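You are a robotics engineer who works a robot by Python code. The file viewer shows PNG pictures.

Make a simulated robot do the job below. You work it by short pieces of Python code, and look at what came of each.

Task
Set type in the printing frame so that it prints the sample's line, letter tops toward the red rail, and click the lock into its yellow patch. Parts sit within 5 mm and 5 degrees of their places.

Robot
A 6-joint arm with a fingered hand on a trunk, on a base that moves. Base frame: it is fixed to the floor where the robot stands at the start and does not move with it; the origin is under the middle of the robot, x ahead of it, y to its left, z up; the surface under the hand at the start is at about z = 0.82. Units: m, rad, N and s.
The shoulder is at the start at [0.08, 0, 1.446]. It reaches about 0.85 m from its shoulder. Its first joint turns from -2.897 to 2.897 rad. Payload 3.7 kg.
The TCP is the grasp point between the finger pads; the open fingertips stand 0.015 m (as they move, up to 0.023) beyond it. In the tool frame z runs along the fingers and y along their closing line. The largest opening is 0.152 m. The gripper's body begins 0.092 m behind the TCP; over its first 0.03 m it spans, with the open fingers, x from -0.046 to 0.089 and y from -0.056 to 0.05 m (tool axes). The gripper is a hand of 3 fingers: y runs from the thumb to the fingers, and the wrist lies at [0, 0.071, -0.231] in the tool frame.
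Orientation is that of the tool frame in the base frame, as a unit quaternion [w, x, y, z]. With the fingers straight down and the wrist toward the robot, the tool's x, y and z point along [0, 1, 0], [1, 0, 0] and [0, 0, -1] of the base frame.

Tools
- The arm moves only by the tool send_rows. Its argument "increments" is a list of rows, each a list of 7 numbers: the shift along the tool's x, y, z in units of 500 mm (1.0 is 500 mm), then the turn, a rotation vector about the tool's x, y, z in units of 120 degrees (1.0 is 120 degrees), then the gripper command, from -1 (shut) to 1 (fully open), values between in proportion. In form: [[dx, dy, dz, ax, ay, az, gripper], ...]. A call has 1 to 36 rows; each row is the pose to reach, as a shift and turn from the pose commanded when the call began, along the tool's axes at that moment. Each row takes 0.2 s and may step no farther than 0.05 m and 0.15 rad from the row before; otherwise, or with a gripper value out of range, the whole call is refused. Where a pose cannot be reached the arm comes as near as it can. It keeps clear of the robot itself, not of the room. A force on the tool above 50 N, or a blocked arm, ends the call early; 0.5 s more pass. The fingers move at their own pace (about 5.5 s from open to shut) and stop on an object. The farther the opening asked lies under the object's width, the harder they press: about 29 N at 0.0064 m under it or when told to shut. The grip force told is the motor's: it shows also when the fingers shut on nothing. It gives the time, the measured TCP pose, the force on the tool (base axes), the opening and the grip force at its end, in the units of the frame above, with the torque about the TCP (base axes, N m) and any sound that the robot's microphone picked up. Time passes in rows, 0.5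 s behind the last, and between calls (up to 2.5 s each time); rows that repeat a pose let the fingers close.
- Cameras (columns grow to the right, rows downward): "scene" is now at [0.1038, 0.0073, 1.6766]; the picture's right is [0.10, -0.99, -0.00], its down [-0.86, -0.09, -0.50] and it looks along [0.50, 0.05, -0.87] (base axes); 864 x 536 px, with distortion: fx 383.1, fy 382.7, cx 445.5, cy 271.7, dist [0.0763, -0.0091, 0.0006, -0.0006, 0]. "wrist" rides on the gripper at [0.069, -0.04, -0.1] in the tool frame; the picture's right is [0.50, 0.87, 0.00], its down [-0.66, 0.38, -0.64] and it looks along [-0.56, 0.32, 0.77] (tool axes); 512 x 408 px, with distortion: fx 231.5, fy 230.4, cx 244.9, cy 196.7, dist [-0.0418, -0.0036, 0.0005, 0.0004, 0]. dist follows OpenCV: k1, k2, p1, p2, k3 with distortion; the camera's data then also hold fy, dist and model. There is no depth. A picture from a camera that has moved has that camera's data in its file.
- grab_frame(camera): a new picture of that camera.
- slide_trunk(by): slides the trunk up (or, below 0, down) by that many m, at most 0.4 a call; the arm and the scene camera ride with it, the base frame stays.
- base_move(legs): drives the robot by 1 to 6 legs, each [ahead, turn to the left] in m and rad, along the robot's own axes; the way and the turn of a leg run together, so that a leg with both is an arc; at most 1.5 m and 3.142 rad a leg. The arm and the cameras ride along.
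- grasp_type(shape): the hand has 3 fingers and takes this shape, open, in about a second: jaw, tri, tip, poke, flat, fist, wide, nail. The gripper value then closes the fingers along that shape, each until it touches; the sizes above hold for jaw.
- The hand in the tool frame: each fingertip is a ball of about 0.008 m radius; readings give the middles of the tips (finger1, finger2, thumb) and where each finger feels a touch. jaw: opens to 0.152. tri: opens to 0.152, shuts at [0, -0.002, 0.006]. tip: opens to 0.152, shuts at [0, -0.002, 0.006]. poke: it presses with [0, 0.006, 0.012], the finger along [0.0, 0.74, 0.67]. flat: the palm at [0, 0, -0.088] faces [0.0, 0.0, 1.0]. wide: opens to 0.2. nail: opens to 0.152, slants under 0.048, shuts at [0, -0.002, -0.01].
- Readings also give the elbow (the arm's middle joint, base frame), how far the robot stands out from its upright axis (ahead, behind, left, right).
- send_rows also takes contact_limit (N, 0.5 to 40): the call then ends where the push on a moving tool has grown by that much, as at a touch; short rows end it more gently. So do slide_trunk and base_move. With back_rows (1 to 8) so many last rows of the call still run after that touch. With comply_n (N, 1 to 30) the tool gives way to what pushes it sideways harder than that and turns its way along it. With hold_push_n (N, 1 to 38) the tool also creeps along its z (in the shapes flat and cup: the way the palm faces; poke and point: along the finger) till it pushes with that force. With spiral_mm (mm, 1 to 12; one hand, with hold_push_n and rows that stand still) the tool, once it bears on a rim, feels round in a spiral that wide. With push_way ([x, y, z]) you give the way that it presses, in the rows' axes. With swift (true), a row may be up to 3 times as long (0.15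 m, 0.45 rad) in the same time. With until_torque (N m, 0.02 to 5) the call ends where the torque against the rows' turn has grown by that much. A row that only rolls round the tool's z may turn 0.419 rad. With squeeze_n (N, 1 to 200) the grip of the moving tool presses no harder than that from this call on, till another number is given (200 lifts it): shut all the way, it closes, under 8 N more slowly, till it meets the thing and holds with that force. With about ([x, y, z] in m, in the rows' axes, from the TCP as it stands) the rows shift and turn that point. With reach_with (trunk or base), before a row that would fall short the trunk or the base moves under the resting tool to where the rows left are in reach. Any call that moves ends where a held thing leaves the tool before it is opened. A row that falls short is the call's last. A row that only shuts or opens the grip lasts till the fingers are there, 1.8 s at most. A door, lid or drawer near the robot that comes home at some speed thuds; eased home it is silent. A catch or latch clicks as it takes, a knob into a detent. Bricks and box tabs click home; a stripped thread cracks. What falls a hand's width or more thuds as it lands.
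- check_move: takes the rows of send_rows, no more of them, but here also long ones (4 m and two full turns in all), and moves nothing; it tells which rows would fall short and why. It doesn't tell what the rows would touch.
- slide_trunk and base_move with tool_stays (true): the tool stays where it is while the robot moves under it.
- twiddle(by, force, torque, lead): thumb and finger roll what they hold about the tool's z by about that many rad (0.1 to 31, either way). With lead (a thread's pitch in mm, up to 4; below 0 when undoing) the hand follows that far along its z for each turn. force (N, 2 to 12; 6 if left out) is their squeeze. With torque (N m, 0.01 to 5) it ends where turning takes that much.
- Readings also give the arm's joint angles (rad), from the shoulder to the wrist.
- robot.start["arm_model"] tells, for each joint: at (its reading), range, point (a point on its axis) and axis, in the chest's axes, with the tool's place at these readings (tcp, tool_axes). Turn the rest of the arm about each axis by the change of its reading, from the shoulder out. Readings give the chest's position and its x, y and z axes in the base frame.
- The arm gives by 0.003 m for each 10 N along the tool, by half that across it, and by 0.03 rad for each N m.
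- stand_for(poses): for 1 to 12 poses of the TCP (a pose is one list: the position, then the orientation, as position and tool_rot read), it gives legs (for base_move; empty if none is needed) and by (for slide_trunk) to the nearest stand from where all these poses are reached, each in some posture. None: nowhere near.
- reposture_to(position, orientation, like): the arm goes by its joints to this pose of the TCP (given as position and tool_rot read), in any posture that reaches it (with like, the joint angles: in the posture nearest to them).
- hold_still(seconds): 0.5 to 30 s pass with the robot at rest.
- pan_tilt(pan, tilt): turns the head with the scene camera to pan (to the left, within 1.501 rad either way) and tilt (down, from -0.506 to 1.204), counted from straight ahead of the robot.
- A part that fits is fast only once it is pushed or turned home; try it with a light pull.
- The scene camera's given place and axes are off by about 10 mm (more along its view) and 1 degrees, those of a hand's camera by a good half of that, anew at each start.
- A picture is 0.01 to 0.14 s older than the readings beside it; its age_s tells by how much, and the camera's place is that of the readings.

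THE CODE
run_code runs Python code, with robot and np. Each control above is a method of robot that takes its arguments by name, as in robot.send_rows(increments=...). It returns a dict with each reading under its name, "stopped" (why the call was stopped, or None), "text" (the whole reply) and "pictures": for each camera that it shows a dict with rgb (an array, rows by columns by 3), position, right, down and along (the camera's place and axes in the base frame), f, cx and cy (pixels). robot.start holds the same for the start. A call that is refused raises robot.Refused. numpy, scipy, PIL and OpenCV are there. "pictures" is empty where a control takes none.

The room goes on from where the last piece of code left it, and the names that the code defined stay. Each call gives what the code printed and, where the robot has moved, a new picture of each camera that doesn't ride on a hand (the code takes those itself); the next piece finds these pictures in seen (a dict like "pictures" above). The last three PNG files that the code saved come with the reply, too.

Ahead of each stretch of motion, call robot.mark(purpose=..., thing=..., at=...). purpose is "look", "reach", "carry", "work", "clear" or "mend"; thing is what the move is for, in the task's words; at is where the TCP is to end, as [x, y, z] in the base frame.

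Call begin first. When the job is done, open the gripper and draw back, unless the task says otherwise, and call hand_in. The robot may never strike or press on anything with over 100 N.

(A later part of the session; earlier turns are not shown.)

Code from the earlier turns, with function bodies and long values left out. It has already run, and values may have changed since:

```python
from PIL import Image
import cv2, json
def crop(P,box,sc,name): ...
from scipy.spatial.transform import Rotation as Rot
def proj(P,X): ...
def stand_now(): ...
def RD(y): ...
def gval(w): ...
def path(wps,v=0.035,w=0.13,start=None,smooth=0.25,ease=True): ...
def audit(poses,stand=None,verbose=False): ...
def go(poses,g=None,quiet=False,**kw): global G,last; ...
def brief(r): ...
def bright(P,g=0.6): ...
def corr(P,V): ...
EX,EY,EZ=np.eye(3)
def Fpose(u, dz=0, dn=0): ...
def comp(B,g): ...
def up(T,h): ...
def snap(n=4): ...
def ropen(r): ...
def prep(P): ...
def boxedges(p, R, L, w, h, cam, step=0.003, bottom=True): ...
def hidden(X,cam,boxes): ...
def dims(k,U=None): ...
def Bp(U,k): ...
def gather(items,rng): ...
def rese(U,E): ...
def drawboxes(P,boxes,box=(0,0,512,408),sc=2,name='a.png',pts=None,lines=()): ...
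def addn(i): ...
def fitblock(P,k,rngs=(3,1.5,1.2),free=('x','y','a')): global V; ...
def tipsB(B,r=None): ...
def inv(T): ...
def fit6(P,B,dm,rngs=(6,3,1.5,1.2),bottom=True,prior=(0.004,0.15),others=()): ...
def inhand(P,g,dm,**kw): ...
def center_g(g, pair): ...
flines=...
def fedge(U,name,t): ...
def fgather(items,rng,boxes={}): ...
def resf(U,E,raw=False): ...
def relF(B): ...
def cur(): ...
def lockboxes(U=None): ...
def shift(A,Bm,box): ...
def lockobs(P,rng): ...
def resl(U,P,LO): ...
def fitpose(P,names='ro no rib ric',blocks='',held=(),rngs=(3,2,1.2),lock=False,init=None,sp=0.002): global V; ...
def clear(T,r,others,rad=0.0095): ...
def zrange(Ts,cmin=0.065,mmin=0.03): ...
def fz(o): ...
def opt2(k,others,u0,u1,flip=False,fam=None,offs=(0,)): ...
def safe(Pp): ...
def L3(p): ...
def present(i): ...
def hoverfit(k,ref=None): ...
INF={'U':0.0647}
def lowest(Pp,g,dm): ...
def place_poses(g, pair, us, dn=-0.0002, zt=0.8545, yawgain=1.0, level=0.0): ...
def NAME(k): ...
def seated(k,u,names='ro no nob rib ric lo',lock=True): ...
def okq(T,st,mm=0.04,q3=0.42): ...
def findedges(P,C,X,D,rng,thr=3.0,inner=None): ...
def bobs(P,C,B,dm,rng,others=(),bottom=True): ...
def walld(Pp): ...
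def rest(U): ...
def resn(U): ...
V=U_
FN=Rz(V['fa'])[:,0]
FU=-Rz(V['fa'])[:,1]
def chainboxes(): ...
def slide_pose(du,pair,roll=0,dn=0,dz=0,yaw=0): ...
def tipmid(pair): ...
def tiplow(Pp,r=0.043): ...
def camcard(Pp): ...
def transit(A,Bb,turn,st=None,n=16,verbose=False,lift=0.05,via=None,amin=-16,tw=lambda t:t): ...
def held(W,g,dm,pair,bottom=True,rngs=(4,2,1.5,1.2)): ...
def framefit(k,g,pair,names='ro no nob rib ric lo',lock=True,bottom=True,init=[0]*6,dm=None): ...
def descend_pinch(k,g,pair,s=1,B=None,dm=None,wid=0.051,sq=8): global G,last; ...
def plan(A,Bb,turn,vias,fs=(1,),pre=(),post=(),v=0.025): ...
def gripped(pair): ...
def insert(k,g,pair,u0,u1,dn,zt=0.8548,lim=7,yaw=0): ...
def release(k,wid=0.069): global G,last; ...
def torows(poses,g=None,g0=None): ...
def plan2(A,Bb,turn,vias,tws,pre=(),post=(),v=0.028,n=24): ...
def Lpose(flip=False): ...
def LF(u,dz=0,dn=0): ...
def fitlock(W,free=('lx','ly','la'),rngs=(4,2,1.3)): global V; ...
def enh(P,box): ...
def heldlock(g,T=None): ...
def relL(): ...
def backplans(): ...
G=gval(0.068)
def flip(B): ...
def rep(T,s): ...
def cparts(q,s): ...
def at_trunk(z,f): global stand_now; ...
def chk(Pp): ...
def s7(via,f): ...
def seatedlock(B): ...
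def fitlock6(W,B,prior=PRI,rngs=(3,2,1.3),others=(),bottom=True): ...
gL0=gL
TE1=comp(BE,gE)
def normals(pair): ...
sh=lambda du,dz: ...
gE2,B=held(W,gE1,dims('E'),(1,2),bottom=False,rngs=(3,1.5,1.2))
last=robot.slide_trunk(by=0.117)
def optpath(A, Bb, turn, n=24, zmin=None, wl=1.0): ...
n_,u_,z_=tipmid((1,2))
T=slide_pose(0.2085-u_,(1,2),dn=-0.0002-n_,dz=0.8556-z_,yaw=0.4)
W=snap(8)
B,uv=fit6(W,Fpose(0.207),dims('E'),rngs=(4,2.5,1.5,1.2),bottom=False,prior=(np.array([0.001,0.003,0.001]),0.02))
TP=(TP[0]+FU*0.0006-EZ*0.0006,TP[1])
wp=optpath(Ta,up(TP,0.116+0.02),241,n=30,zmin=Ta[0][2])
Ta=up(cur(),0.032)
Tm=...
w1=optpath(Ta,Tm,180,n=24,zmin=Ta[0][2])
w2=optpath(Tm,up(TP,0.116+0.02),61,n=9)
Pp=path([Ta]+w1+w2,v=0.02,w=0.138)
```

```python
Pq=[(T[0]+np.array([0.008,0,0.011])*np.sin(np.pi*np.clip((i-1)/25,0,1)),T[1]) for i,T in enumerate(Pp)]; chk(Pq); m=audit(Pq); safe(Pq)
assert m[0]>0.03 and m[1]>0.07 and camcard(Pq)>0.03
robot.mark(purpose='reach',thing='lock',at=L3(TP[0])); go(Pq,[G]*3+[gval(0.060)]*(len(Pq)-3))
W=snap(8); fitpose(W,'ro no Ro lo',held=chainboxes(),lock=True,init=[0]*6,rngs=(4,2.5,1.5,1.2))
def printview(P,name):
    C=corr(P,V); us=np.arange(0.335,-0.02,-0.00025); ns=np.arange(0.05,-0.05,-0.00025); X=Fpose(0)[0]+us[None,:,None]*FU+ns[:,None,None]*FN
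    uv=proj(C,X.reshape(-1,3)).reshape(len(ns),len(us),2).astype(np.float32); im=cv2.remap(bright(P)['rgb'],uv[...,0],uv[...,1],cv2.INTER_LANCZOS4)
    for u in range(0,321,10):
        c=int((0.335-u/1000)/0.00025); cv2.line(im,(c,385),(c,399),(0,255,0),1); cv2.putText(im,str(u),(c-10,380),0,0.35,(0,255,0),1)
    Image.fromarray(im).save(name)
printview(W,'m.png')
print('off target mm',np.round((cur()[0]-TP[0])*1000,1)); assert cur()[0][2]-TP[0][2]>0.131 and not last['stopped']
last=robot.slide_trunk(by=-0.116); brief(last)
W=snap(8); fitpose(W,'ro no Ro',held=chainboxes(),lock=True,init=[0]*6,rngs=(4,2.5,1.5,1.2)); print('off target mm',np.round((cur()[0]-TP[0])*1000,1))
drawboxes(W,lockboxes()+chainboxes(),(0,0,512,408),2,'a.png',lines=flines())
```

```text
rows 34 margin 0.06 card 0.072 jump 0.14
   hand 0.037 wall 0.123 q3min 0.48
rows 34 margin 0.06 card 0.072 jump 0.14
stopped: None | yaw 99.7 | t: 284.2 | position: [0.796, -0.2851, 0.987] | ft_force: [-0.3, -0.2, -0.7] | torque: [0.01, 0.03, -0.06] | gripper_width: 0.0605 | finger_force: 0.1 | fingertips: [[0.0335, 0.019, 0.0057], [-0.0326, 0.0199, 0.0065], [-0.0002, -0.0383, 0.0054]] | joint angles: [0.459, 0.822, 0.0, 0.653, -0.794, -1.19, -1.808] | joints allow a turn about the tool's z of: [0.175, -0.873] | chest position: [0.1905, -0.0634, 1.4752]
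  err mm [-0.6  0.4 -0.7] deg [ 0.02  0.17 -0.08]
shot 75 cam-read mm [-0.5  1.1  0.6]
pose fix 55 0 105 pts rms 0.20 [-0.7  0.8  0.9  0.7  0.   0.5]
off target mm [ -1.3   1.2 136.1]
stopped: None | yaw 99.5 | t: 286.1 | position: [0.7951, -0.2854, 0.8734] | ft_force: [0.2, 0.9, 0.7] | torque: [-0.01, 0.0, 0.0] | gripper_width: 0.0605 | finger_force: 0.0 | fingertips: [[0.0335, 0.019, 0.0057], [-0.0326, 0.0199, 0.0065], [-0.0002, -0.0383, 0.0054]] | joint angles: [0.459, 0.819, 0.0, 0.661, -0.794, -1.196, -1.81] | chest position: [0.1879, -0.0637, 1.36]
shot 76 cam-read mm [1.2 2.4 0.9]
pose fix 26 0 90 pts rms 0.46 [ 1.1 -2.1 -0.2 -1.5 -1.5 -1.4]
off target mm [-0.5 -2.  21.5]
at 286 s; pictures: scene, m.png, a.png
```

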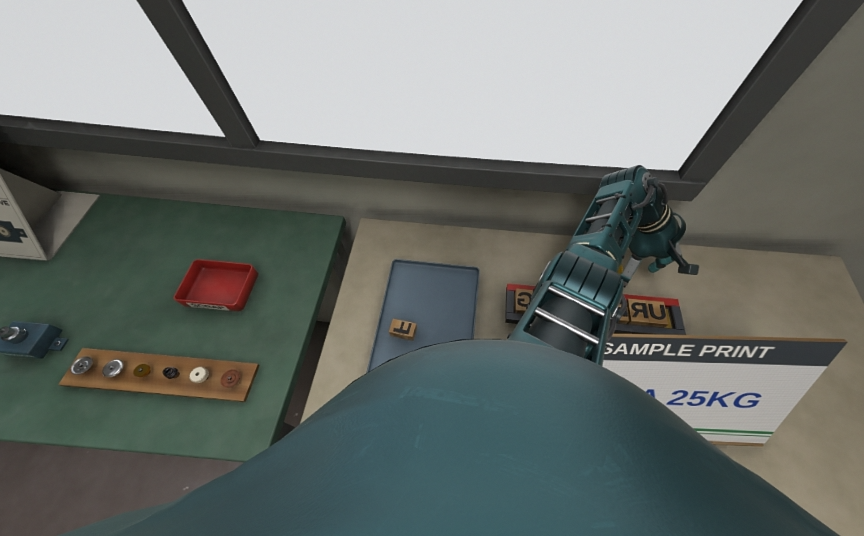

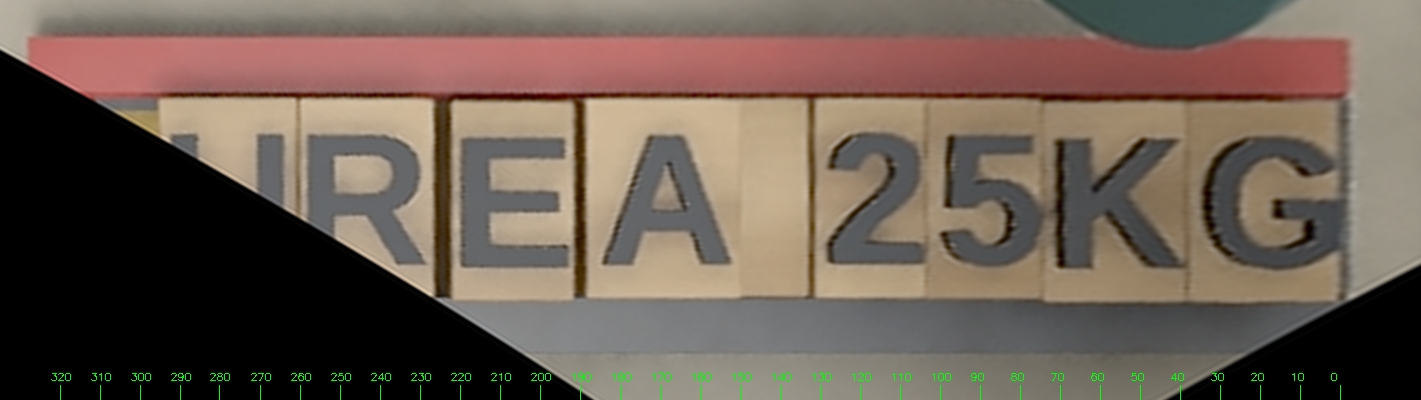

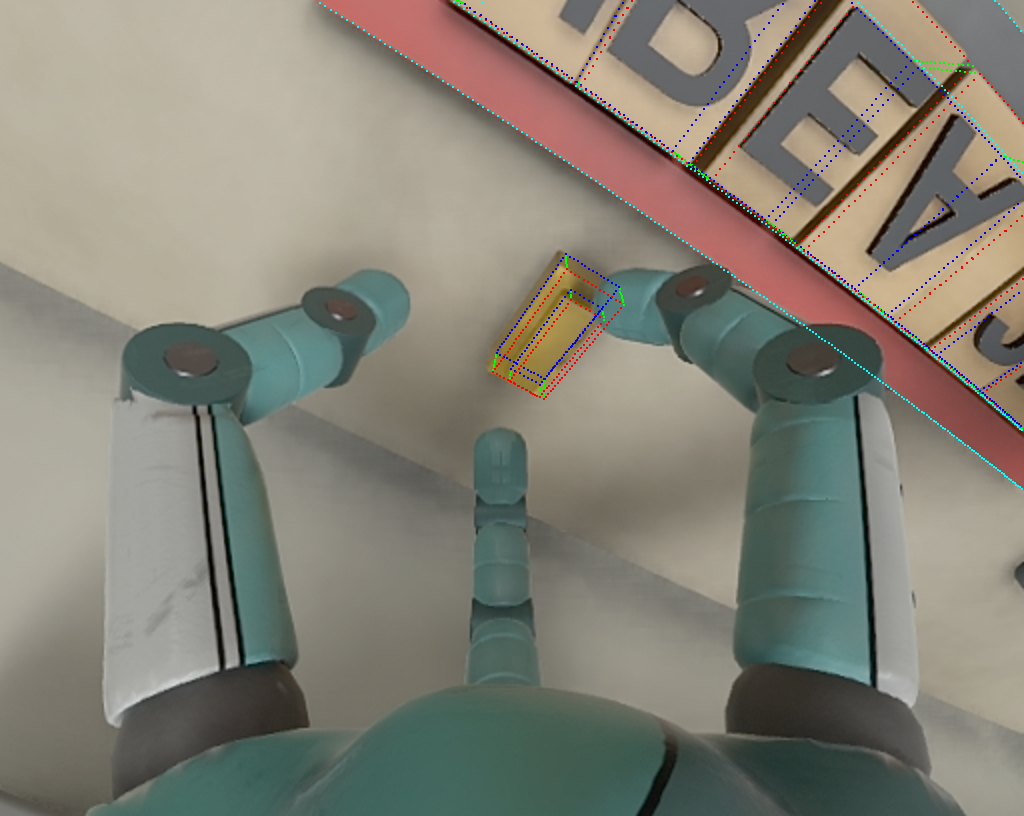

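```python
W=snap(8); fitpose(W,'ro no Ro',held=chainboxes(),lock=True,init=[0.001,0.001,0,0,0,0],rngs=(2.5,1.5,1.2)); print('off target mm',np.round((cur()[0]-TP[0])*1000,1))
drawboxes(W,lockboxes()+chainboxes(),(200,0,512,240),4,'b.png',lines=flines())
assert np.linalg.norm((cur()[0]-TP[0])[:2])<0.004
Pp=path([up(TP,0.013),TP],v=0.005,smooth=0.1); go(Pp,contact_limit=3)
W=snap(8); fitpose(W,'ro no Ro',held=chainboxes(),lock=True,init=[-0.0005,0,0,0,0,0],rngs=(2.5,1.5,1.2)); print('off target mm',np.round((cur()[0]-TP[0])*1000,1))
drawboxes(W,lockboxes()+chainboxes(),(200,0,512,240),4,'a.png',lines=flines())
```

```text
shot 77 cam-read mm [1.2 2.4 0.9]
pose fix 26 0 110 pts rms 0.31 [ 0.6  0.8 -0.3  0.5 -1.2 -1. ]
off target mm [-0.9  0.8 21.4]
stopped: None | yaw 100.0 | t: 287.6 | position: [0.7955, -0.2858, 0.8518] | ft_force: [-0.4, 0.0, 0.2] | torque: [-0.02, 0.03, 0.01] | gripper_width: 0.0605 | finger_force: 0.1 | fingertips: [[0.0335, 0.019, 0.0057], [-0.0326, 0.0199, 0.0065], [-0.0002, -0.0383, 0.0054]] | joint angles: [0.461, 0.885, 0.0, 0.435, -0.846, -1.079, -1.689] | joints allow a turn about the tool's z of: [0.0, -0.873] | chest position: [0.1882, -0.0638, 1.36]
  err mm [-1.1 -0.3  0.1] deg [-0.1   0.07  0.28]
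shot 78 cam-read mm [ 1.5  0.4 -1.3]
pose fix 17 0 100 pts rms 0.28 [ 0.7  0.  -0.7  0.7 -0.  -1. ]
off target mm [-0.5 -0.3 -0.6]
at 288 s; pictures: scene, b.png, a.png
```

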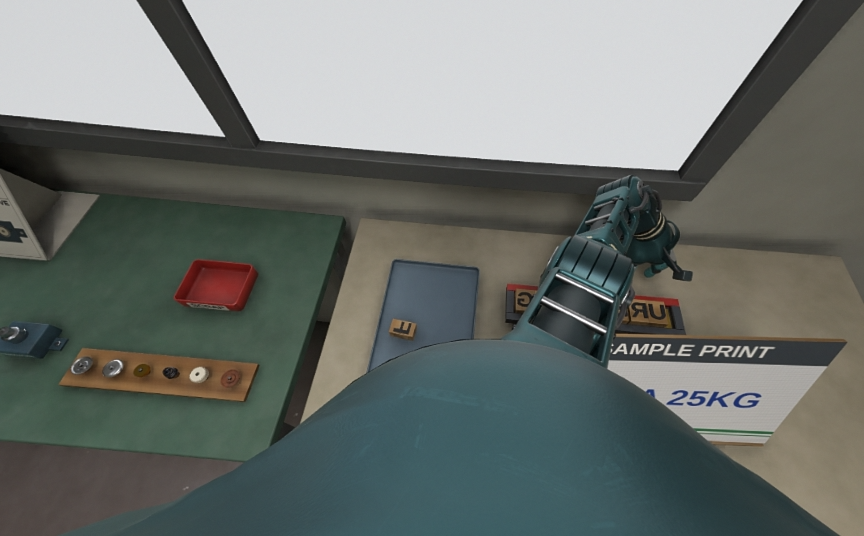

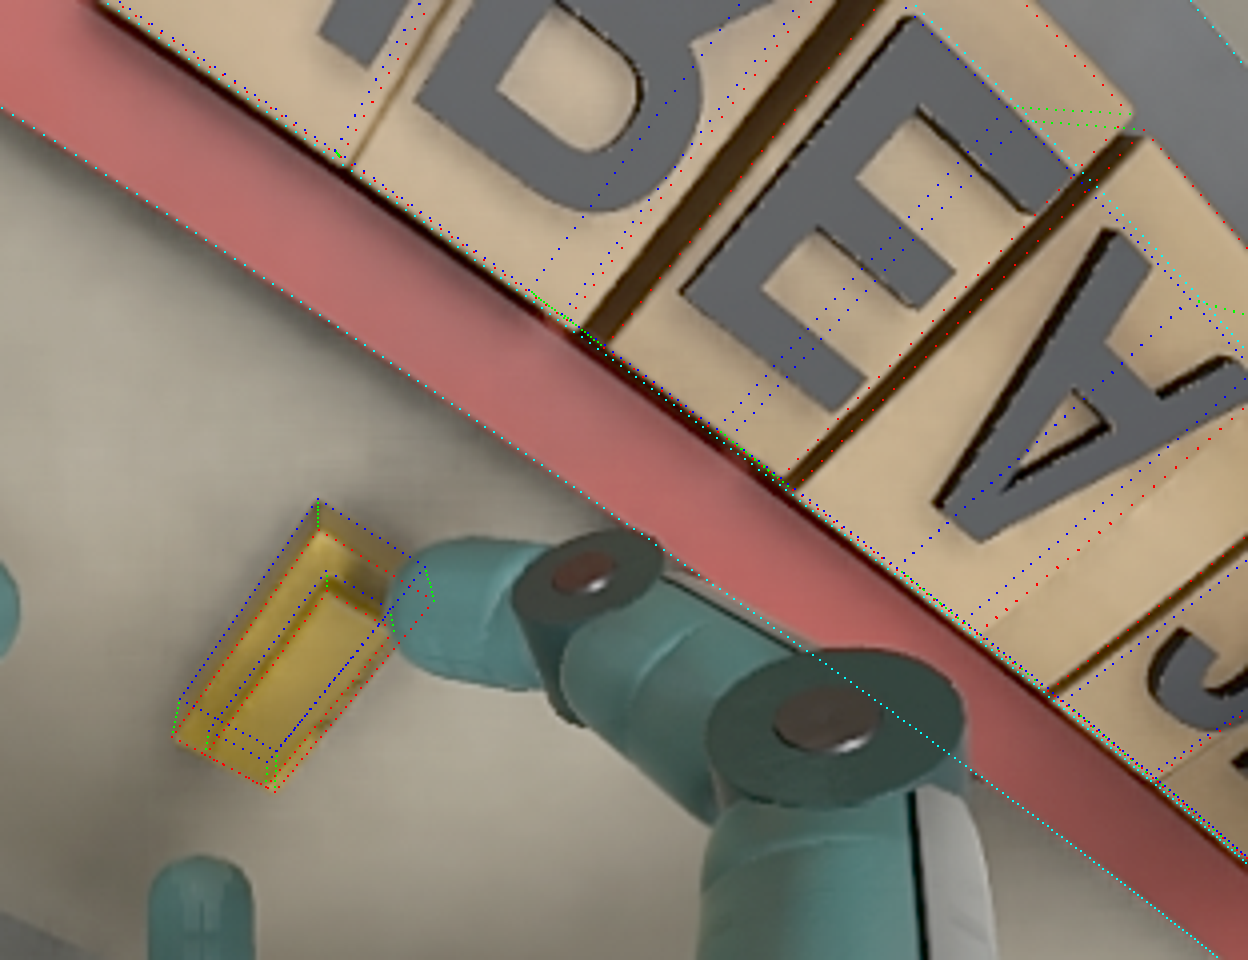

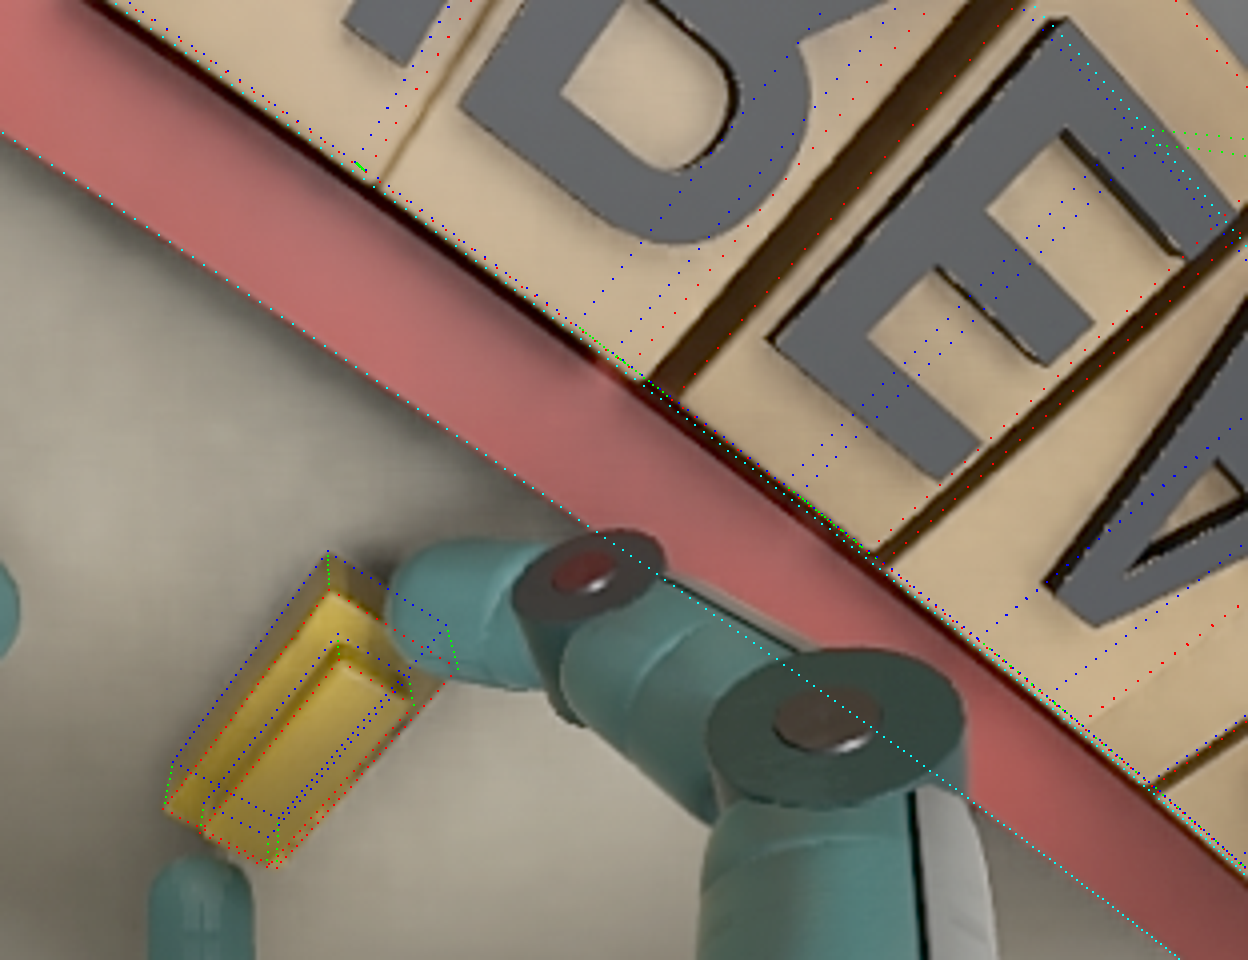

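```python
T=(cur()[0]+[0.0004,0,0.0008],cur()[1]); go([T]*3,[gval(0.0385)]+[gval(0.0345)]*2,squeeze_n=13)
W=snap(8); fitpose(W,'ro no Ro',held=chainboxes(),lock=True,init=[V['n78_%d'%j] for j in range(6)],rngs=(2.5,1.5,1.2)); normals((0,1,2))
p,R=cur(); Lp=Lpose()
for j in (0,1): print('touch',np.round(Lp[1].T@(p+R@np.array(last['touch'][j])-Lp[0])*1000,1))
gL=comp(inv(Lpose()),cur()); print(np.round((gL[0]-gL0[0])*1000,1))
drawboxes(W,heldlock(gL),(205,100,355,260),6,'a.png')
```

```text
stopped: None | yaw 100.0 | t: 298.1 | position: [0.7966, -0.2849, 0.8526] | ft_force: [-0.1, -0.9, -0.2] | mean force: [0.12, 0.19, 0.75] | torque: [0.02, -0.04, 0.01] | gripper_width: 0.0426 | finger_force: 12.8 | fingertips: [[0.0286, 0.0162, 0.0061], [-0.0291, 0.0158, 0.0061], [0.0007, -0.0185, 0.0009]] | touch: [[0.0252, 0.0199, 0.0157], [-0.0248, 0.0199, 0.0158], -] | joint angles: [0.461, 0.894, 0.0, 0.422, -0.848, -1.073, -1.684] | joints allow a turn about the tool's z of: [0.0, -0.873] | chest position: [0.188, -0.0637, 1.36]
  err mm [0.  0.9 0.7] deg [-0.03 -0.11  0.06]
shot 79 cam-read mm [ 0.6  1.7 -1. ]
pose fix 24 0 93 pts rms 0.31 [ 0.7 -0.3 -1.8 -0.2  0.9 -1.2]
[[0.0252, 0.0199, 0.0157], [-0.0248, 0.0199, 0.0158], None]
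0 [  3.4   2.5 -10. ]
1 [ -4.3   2.9 -10.1]
touch [-24.6   1.  -10.9]
touch [ 25.4   1.2 -10.9]
[ 0.7 -0.4 -1.5]
at 302 s; pictures: scene, a.png
```

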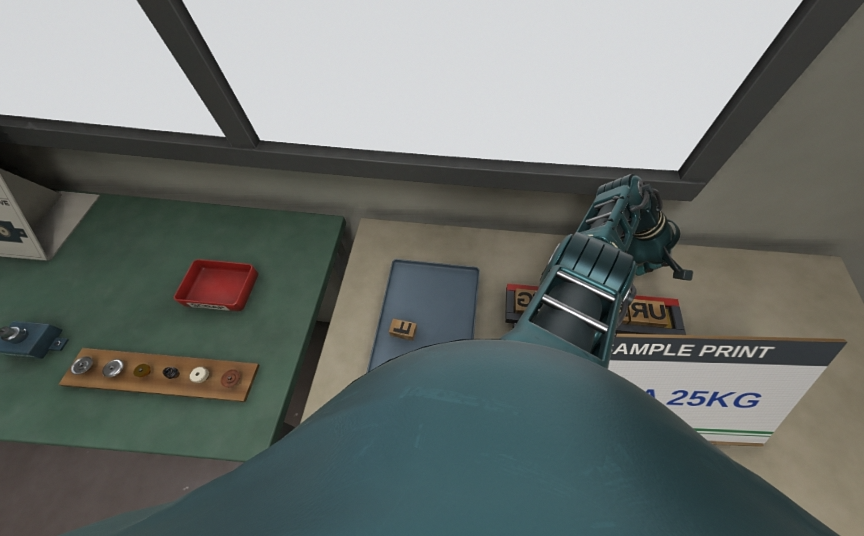

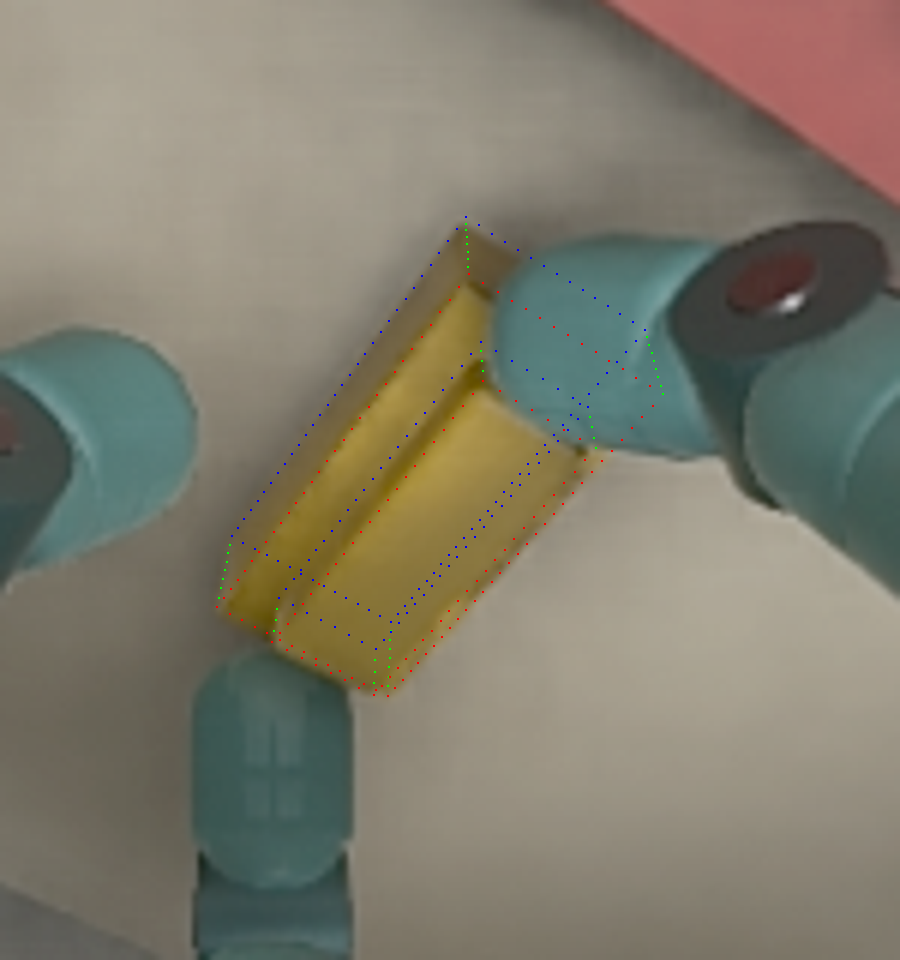

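```python
for k,u in (('U',0.2785),('R',0.244),('E',0.2068)): INF[k]=u
robot.mark(purpose='carry',thing='lock',at=L3(comp(LF(0.3035,0,-0.0003),gL)[0]))
last=robot.slide_trunk(by=0.069); brief(last); assert gripped((0,1))
H=comp(LF(0.3125,0.031,0.0),gL); Pp=path([up(H,0.012),H],v=0.018); chk(Pp); m=audit(Pp); lo=lowest(Pp,gL,(V['lL'],V['lw'],V['lh2'])); print(np.round(lo,3)); safe(Pp)
assert m[1]>0.075 and camcard(Pp)>0.03 and lo.min()>0.861
go(Pp)
W=snap(8); W=snap(8); fitpose(W,'ro no nob Ro',held=heldlock(gL)+chainboxes(),init=[0]*6,rngs=(4,2.5,1.5,1.2)); relL()
drawboxes(W,heldlock(gL)+[(Fpose(INF[k]),dims(k)) for k in 'URE'],(190,75,390,275),5,'a.png',lines=flines())
```

```text
stopped: None | yaw 100.0 | t: 303.9 | position: [0.798, -0.2847, 0.9201] | ft_force: [0.5, 0.2, 0.9] | torque: [-0.01, 0.02, -0.02] | gripper_width: 0.0426 | finger_force: 13.0 | fingertips: [[0.0286, 0.0162, 0.0061], [-0.0291, 0.0158, 0.0061], [0.0007, -0.0185, 0.0009]] | touch: [[0.0238, 0.0201, 0.0164], [-0.0253, 0.0196, 0.0148], -] | joint angles: [0.461, 0.89, 0.0, 0.428, -0.848, -1.075, -1.684] | chest position: [0.1893, -0.0633, 1.4284]
[[0.0238, 0.0201, 0.0164], [-0.0253, 0.0196, 0.0148], None]
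rows 9 margin 0.46 card 0.091 jump 0.09
   hand 0.037 wall 0.136 q3min 0.49
rows 9 margin 0.46 card 0.091 jump 0.09
[0.889 0.887 0.885 0.883 0.881 0.879 0.877 0.871 0.863]
stopped: None | yaw 100.0 | t: 307.0 | position: [0.7191, -0.3902, 0.8934] | ft_force: [-0.5, 0.8, -0.6] | torque: [0.01, -0.03, 0.0] | gripper_width: 0.0426 | finger_force: 12.9 | fingertips: [[0.0286, 0.0162, 0.0061], [-0.0291, 0.0158, 0.0061], [0.0007, -0.0185, 0.0009]] | touch: [[0.0254, 0.0204, 0.0164], [-0.0254, 0.0198, 0.0151], -] | joint angles: [0.709, 0.702, 0.0, 0.71, -0.752, -0.967, -1.965] | joints allow a turn about the tool's z of: [0.349, -0.698] | chest position: [0.1891, -0.0633, 1.4284]
  err mm [-0.7 -0.5  0.8] deg [-0.    0.06  0.07]
shot 80 cam-read mm [ 0.8  0.3 -0.1]
shot 81 cam-read mm [ 0.8  0.3 -0.1]
pose fix 49 0 55 pts rms 0.28 [-0.9 -1.7  0.6  0.2  0.  -0.4]
lock in frame: n -2.0 u 314.4 dz 32.4 rot [0.  0.1 0. ]
at 315 s; pictures: scene, a.png
```

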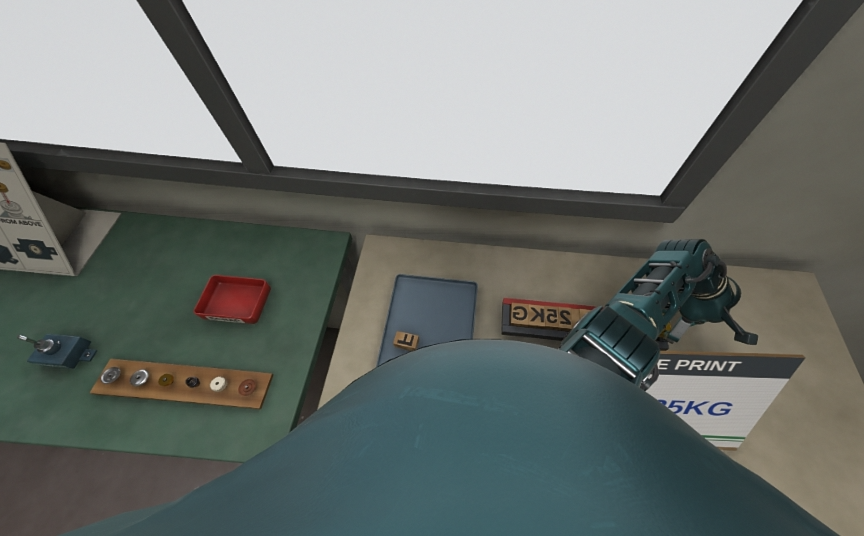

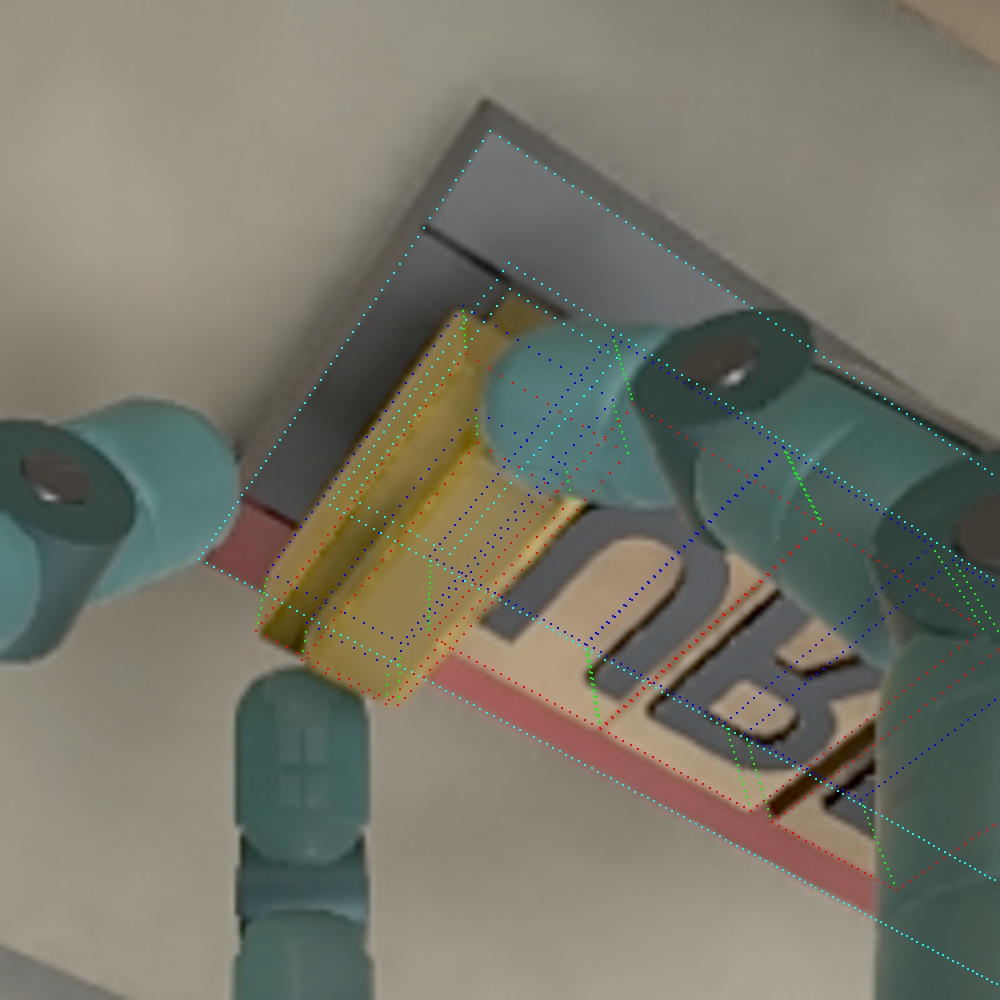

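```python
Pp=[comp(LF(u,dz,dn),gL) for u,dn,dz in [(0.3138,-0.0015,0.029),(0.3128,-0.001,0.024),(0.3118,-0.0005,0.019),(0.3105,-0.0003,0.0148),(0.3078,-0.0003,0.013),(0.305,-0.0003,0.0122),(0.303,-0.0003,0.011),(0.302,-0.0003,0.0096),(0.302,-0.0003,0.0082)]]
audit(Pp); safe(Pp); go(Pp,contact_limit=6)
W=snap(8)
fitpose(W,'ro no nob Ro',held=heldlock(gL)+chainboxes(),init=[-0.001,-0.001,0,0,0,0],rngs=(4,2.5,1.5,1.2)); relL()
drawboxes(W,heldlock(gL),(200,85,360,245),6,'a.png',lines=flines())
```

```text
rows 9 margin 0.54 card 0.084 jump 0.04
stopped: None | yaw 100.0 | t: 318.9 | position: [0.7175, -0.3787, 0.8702] | ft_force: [-2.2, -1.2, 1.2] | torque: [-0.02, 0.05, 0.03] | gripper_width: 0.0426 | finger_force: 12.8 | fingertips: [[0.0286, 0.0162, 0.0061], [-0.0274, 0.0167, 0.0057], [0.0007, -0.0185, 0.0009]] | touch: [[0.0247, 0.0203, 0.0164], [-0.025, 0.0196, 0.0141], -] | joint angles: [0.686, 0.716, 0.0, 0.585, -0.819, -0.904, -1.847] | joints allow a turn about the tool's z of: [0.175, -0.698] | chest position: [0.1892, -0.0634, 1.4284]
  err mm [-0.2  0.7  0.4] deg [-0.01  0.17  0.06]
shot 82 cam-read mm [ 0.5  1.4 -1.1]
pose fix 33 0 39 pts rms 0.23 [-0.3 -0.6 -0.5  0.1  0.2  0.1]
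lock in frame: n -0.8 u 301.8 dz 8.1 rot [0.  0.2 0.1]
at 323 s; pictures: scene, a.png
```

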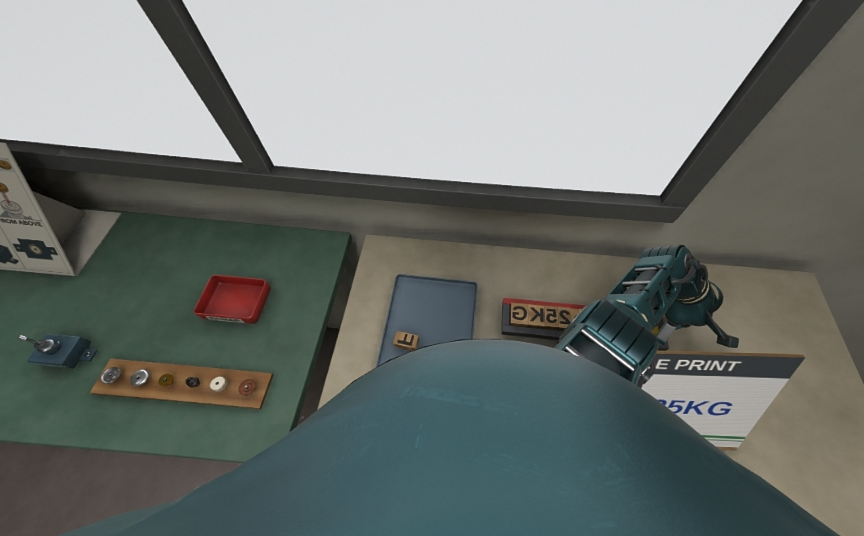

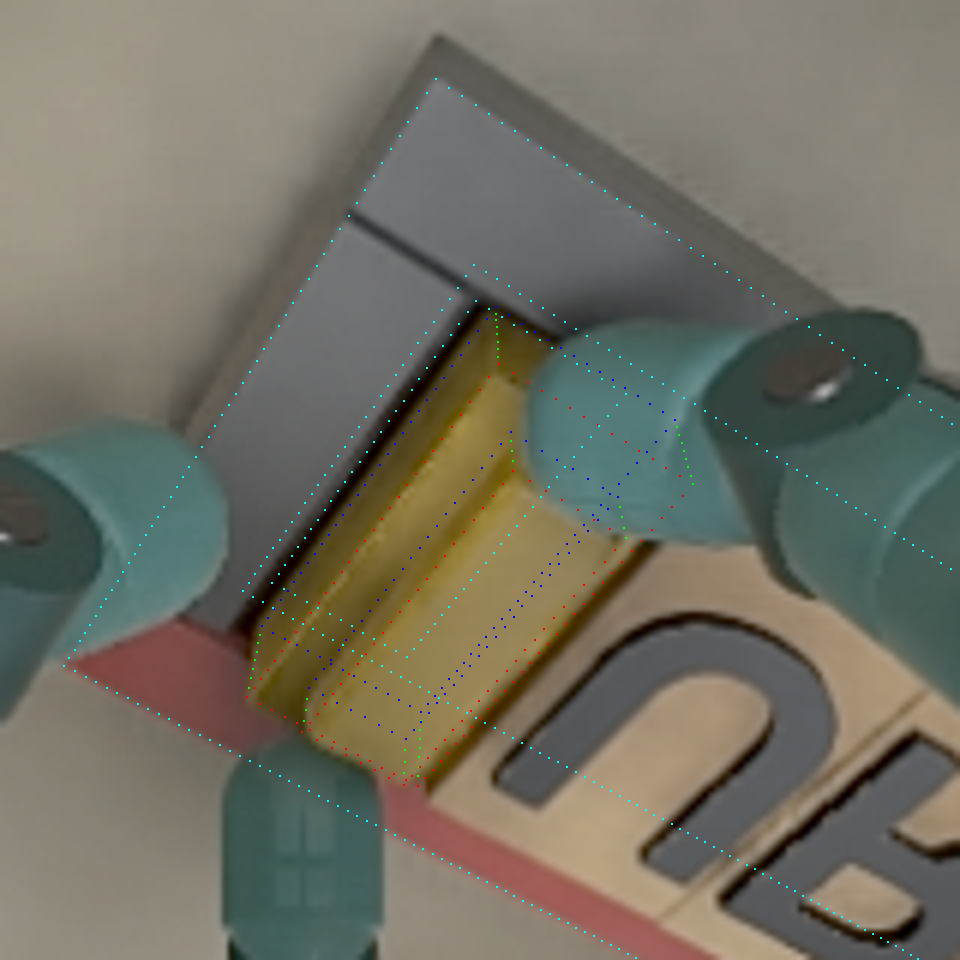

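```python
Pp=[comp(LF(u,dz,dn),gL) for u,dn,dz in [(0.3027,-0.0005,0.0045),(0.3033,-0.0004,0.002),(0.3033,-0.0004,0.0005),(0.3033,-0.0005,-0.001),(0.3033,-0.0006,-0.0022),(0.3033,-0.0007,-0.0033),(0.3033,-0.0008,-0.0044)]]
robot.mark(purpose='work',thing='lock',at=L3(comp(LF(0.3033,0,-0.0003),gL)[0]))
audit(Pp); safe(Pp); go(Pp,contact_limit=14)
W=snap(8)
fitpose(W,'ro no nob Ro',held=heldlock(gL)+chainboxes(),init=[V['n82_%d'%j] for j in range(6)],rngs=(4,2.5,1.5,1.2)); relL()
drawboxes(W,heldlock(gL),(200,85,360,245),6,'a.png',lines=flines())
```

```text
rows 7 margin 0.37 card 0.085 jump 0.04
stopped: stopped in row 7: the force on the tool changed by as much as was asked; the commanded pose now lies on the row's line, as far along as the tool got | yaw 100.2 | t: 325.9 | position: [0.719, -0.3809, 0.8633] | ft_force: [-1.6, 0.2, 1.7] | torque: [0.0, 0.04, 0.08] | gripper_width: 0.0431 | finger_force: 12.8 | fingertips: [[0.0289, 0.0166, 0.0062], [-0.0266, 0.0163, 0.0057], [0.0007, -0.0185, 0.0009]] | touch: [[0.0256, 0.0209, 0.015], [-0.0234, 0.0206, 0.015], -] | joint angles: [0.689, 0.771, 0.0, 0.44, -0.874, -0.841, -1.766] | joints allow a turn about the tool's z of: [0.0, -0.698] | chest position: [0.1881, -0.0628, 1.4285] | heard: snap | stopped in row 7: the force on the tool changed by as much as was asked; the commanded pose now lies on the row's line, as far along as the tool got
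  err mm [ 1.5 -0.1  6.1] deg [0.11 0.08 0.3 ]
shot 83 cam-read mm [0.2 0.9 0.2]
pose fix 30 0 36 pts rms 0.20 [-0.9 -1.  -0.4 -0.2  0.3 -0.5]
lock in frame: n -0.4 u 304.5 dz 1.3 rot [0.1 0.1 0.3]
at 330 s; pictures: scene, a.png
```

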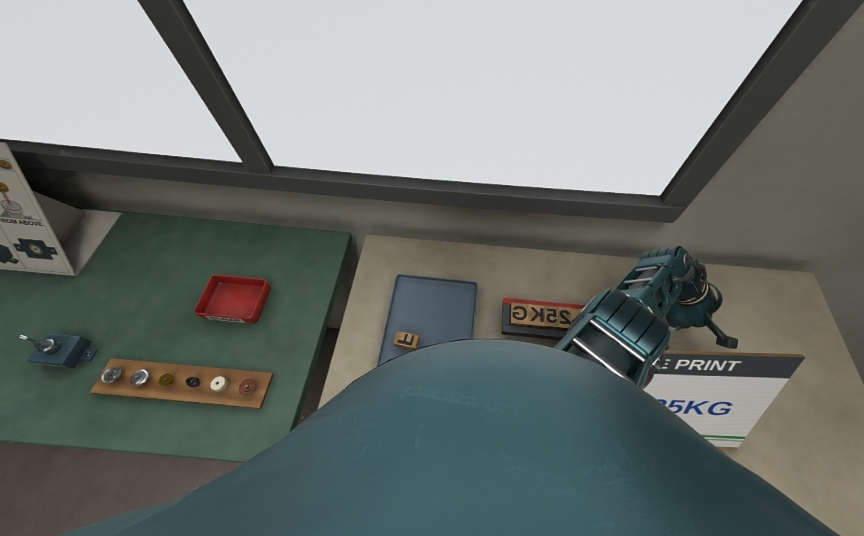

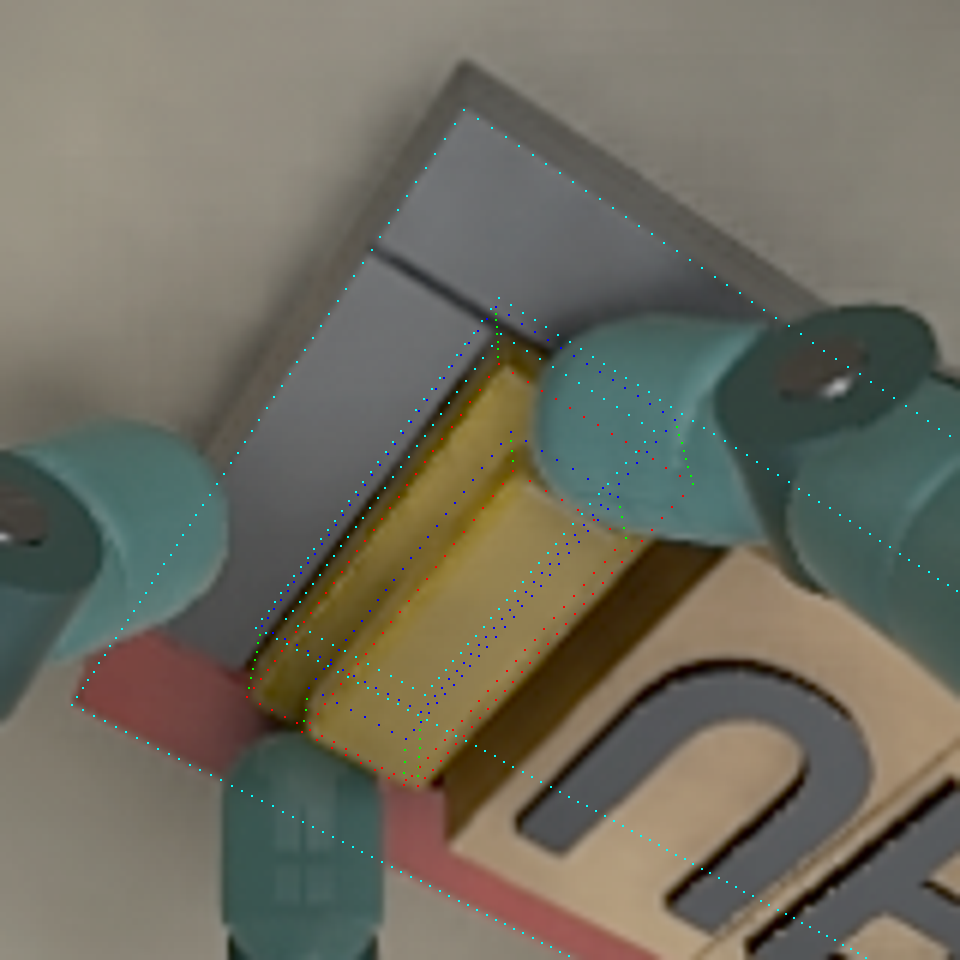

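```python
T0=cur(); robot.mark(purpose='work',thing='lock',at=L3(T0[0]+[0,0,0.0005]))
go([up(T0,h) for h in (0.001,0.0019,0.0019,0.0019)])
W=snap(8)
fitpose(W,'ro no nob Ro',held=heldlock(gL)+chainboxes(),init=[V['n83_%d'%j] for j in range(6)],rngs=(4,2.5,1.5,1.2)); relL()
drawboxes(W,heldlock(gL),(200,85,360,245),6,'a.png',lines=flines())
```

```text
stopped: None | yaw 99.9 | t: 331.1 | position: [0.7185, -0.3804, 0.8639] | ft_force: [-1.8, -1.6, -0.4] | mean force: [-1.6, -1.34, -0.12] | torque: [-0.04, 0.07, 0.03] | gripper_width: 0.043 | finger_force: 13.1 | fingertips: [[0.0289, 0.0166, 0.0062], [-0.0266, 0.0163, 0.0057], [0.0007, -0.0185, 0.0009]] | touch: [[0.0265, 0.0198, 0.0155], [-0.0238, 0.0204, 0.0158], -] | joint angles: [0.688, 0.749, 0.0, 0.489, -0.86, -0.86, -1.78] | joints allow a turn about the tool's z of: [0.0, -0.698] | chest position: [0.1895, -0.0634, 1.4286] | heard: pop
  err mm [ 0.4  1.5 -0.9] deg [-0.21 -0.17 -0.31]
shot 84 cam-read mm [ 1.9  1.1 -0.5]
pose fix 34 0 40 pts rms 0.23 [-0.3 -0.6 -0.3  0.8  0.2 -1.9]
lock in frame: n -0.1 u 303.7 dz 2.0 rot [-0.1 -0.  -0.1]
at 335 s; pictures: scene, a.png
```

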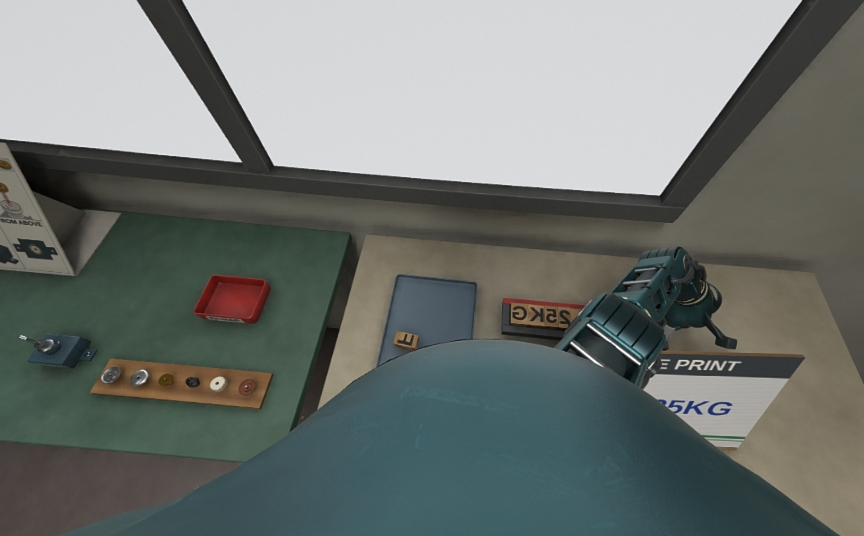

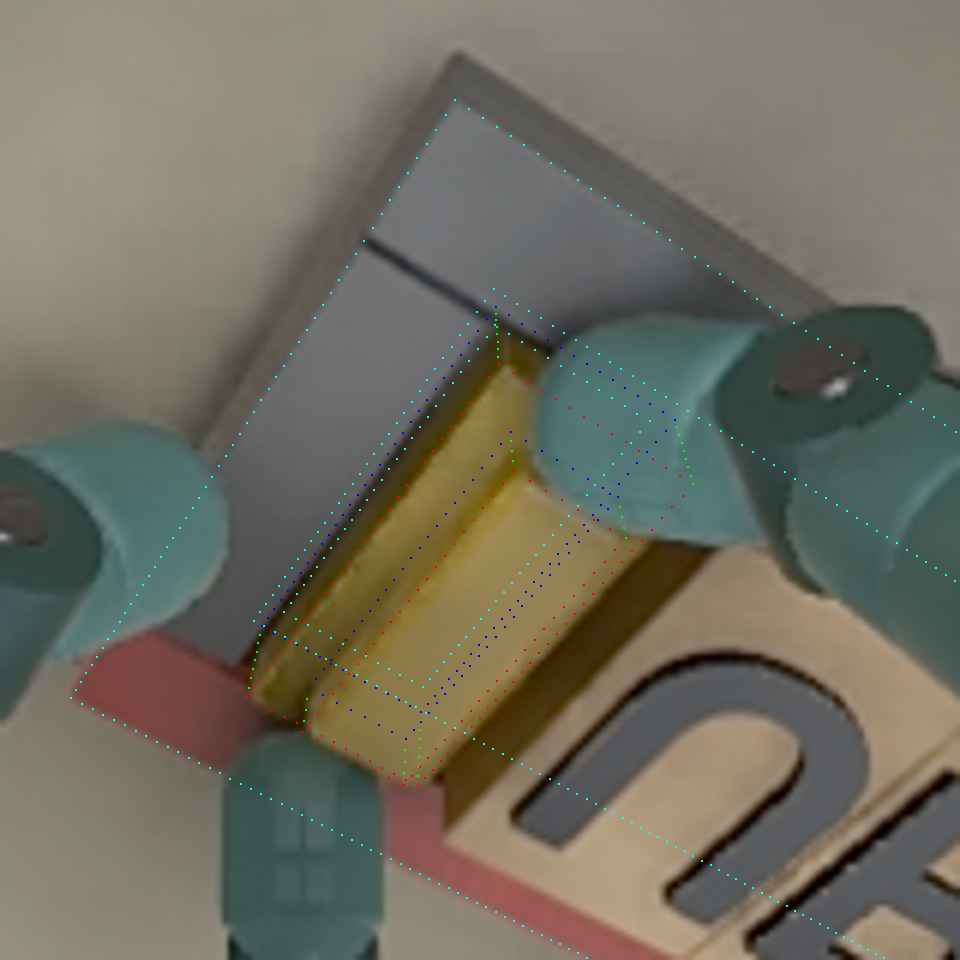

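```python
Pp=[comp(LF(u,dz,dn),gL) for u,dn,dz in [(0.3041,-0.0009,0.006),(0.3041,-0.001,0.011),(0.3041,-0.001,0.0145),(0.3041,-0.001,0.0135),(0.304,-0.001,0.009),(0.304,-0.001,0.0045),(0.304,-0.001,0.0015),(0.304,-0.001,-0.0003),(0.304,-0.0011,-0.0018),(0.304,-0.0012,-0.003),(0.304,-0.0013,-0.004),(0.304,-0.0013,-0.0048),(0.304,-0.0013,-0.0048),(0.304,-0.0013,-0.0048)]]
robot.mark(purpose='work',thing='lock',at=L3(comp(LF(0.3037,0,-0.0003),gL)[0]))
audit(Pp); safe(Pp); go(Pp,contact_limit=22)
W=snap(8)
fitpose(W,'ro no nob Ro',held=heldlock(gL)+chainboxes(),init=[V['n83_%d'%j] for j in range(6)],rngs=(4,2.5,1.5,1.2)); relL()
drawboxes(W,heldlock(gL),(200,85,360,245),6,'a.png',lines=flines())
```

```text
rows 14 margin 0.36 card 0.085 jump 0.06
stopped: None | yaw 99.9 | t: 338.9 | position: [0.7182, -0.3814, 0.8623] | ft_force: [-2.6, 1.0, 12.3] | mean force: [-2.98, 0.38, 12.3] | torque: [0.21, 0.22, 0.09] | gripper_width: 0.0433 | finger_force: 13.4 | fingertips: [[0.0289, 0.0166, 0.0062], [-0.0277, 0.0161, 0.0056], [0.0007, -0.0185, 0.0009]] | touch: [[0.0256, 0.02, 0.0145], [-0.0239, 0.0204, 0.0155], -] | joint angles: [0.691, 0.787, 0.0, 0.403, -0.887, -0.829, -1.74] | joints allow a turn about the tool's z of: [0.0, -0.698] | chest position: [0.1867, -0.0616, 1.4284] | heard: snap
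  err mm [1.1 0.1 5.5] deg [ 0.12 -0.05 -0.04]
shot 85 cam-read mm [1.3 2.4 0.4]
pose fix 32 0 38 pts rms 0.17 [-0.4 -0.5  0.6  0.4  0.1 -0.3]
lock in frame: n -0.6 u 304.5 dz 1.4 rot [ 0.1 -0.1 -0.1]
at 343 s; pictures: scene, a.png
```

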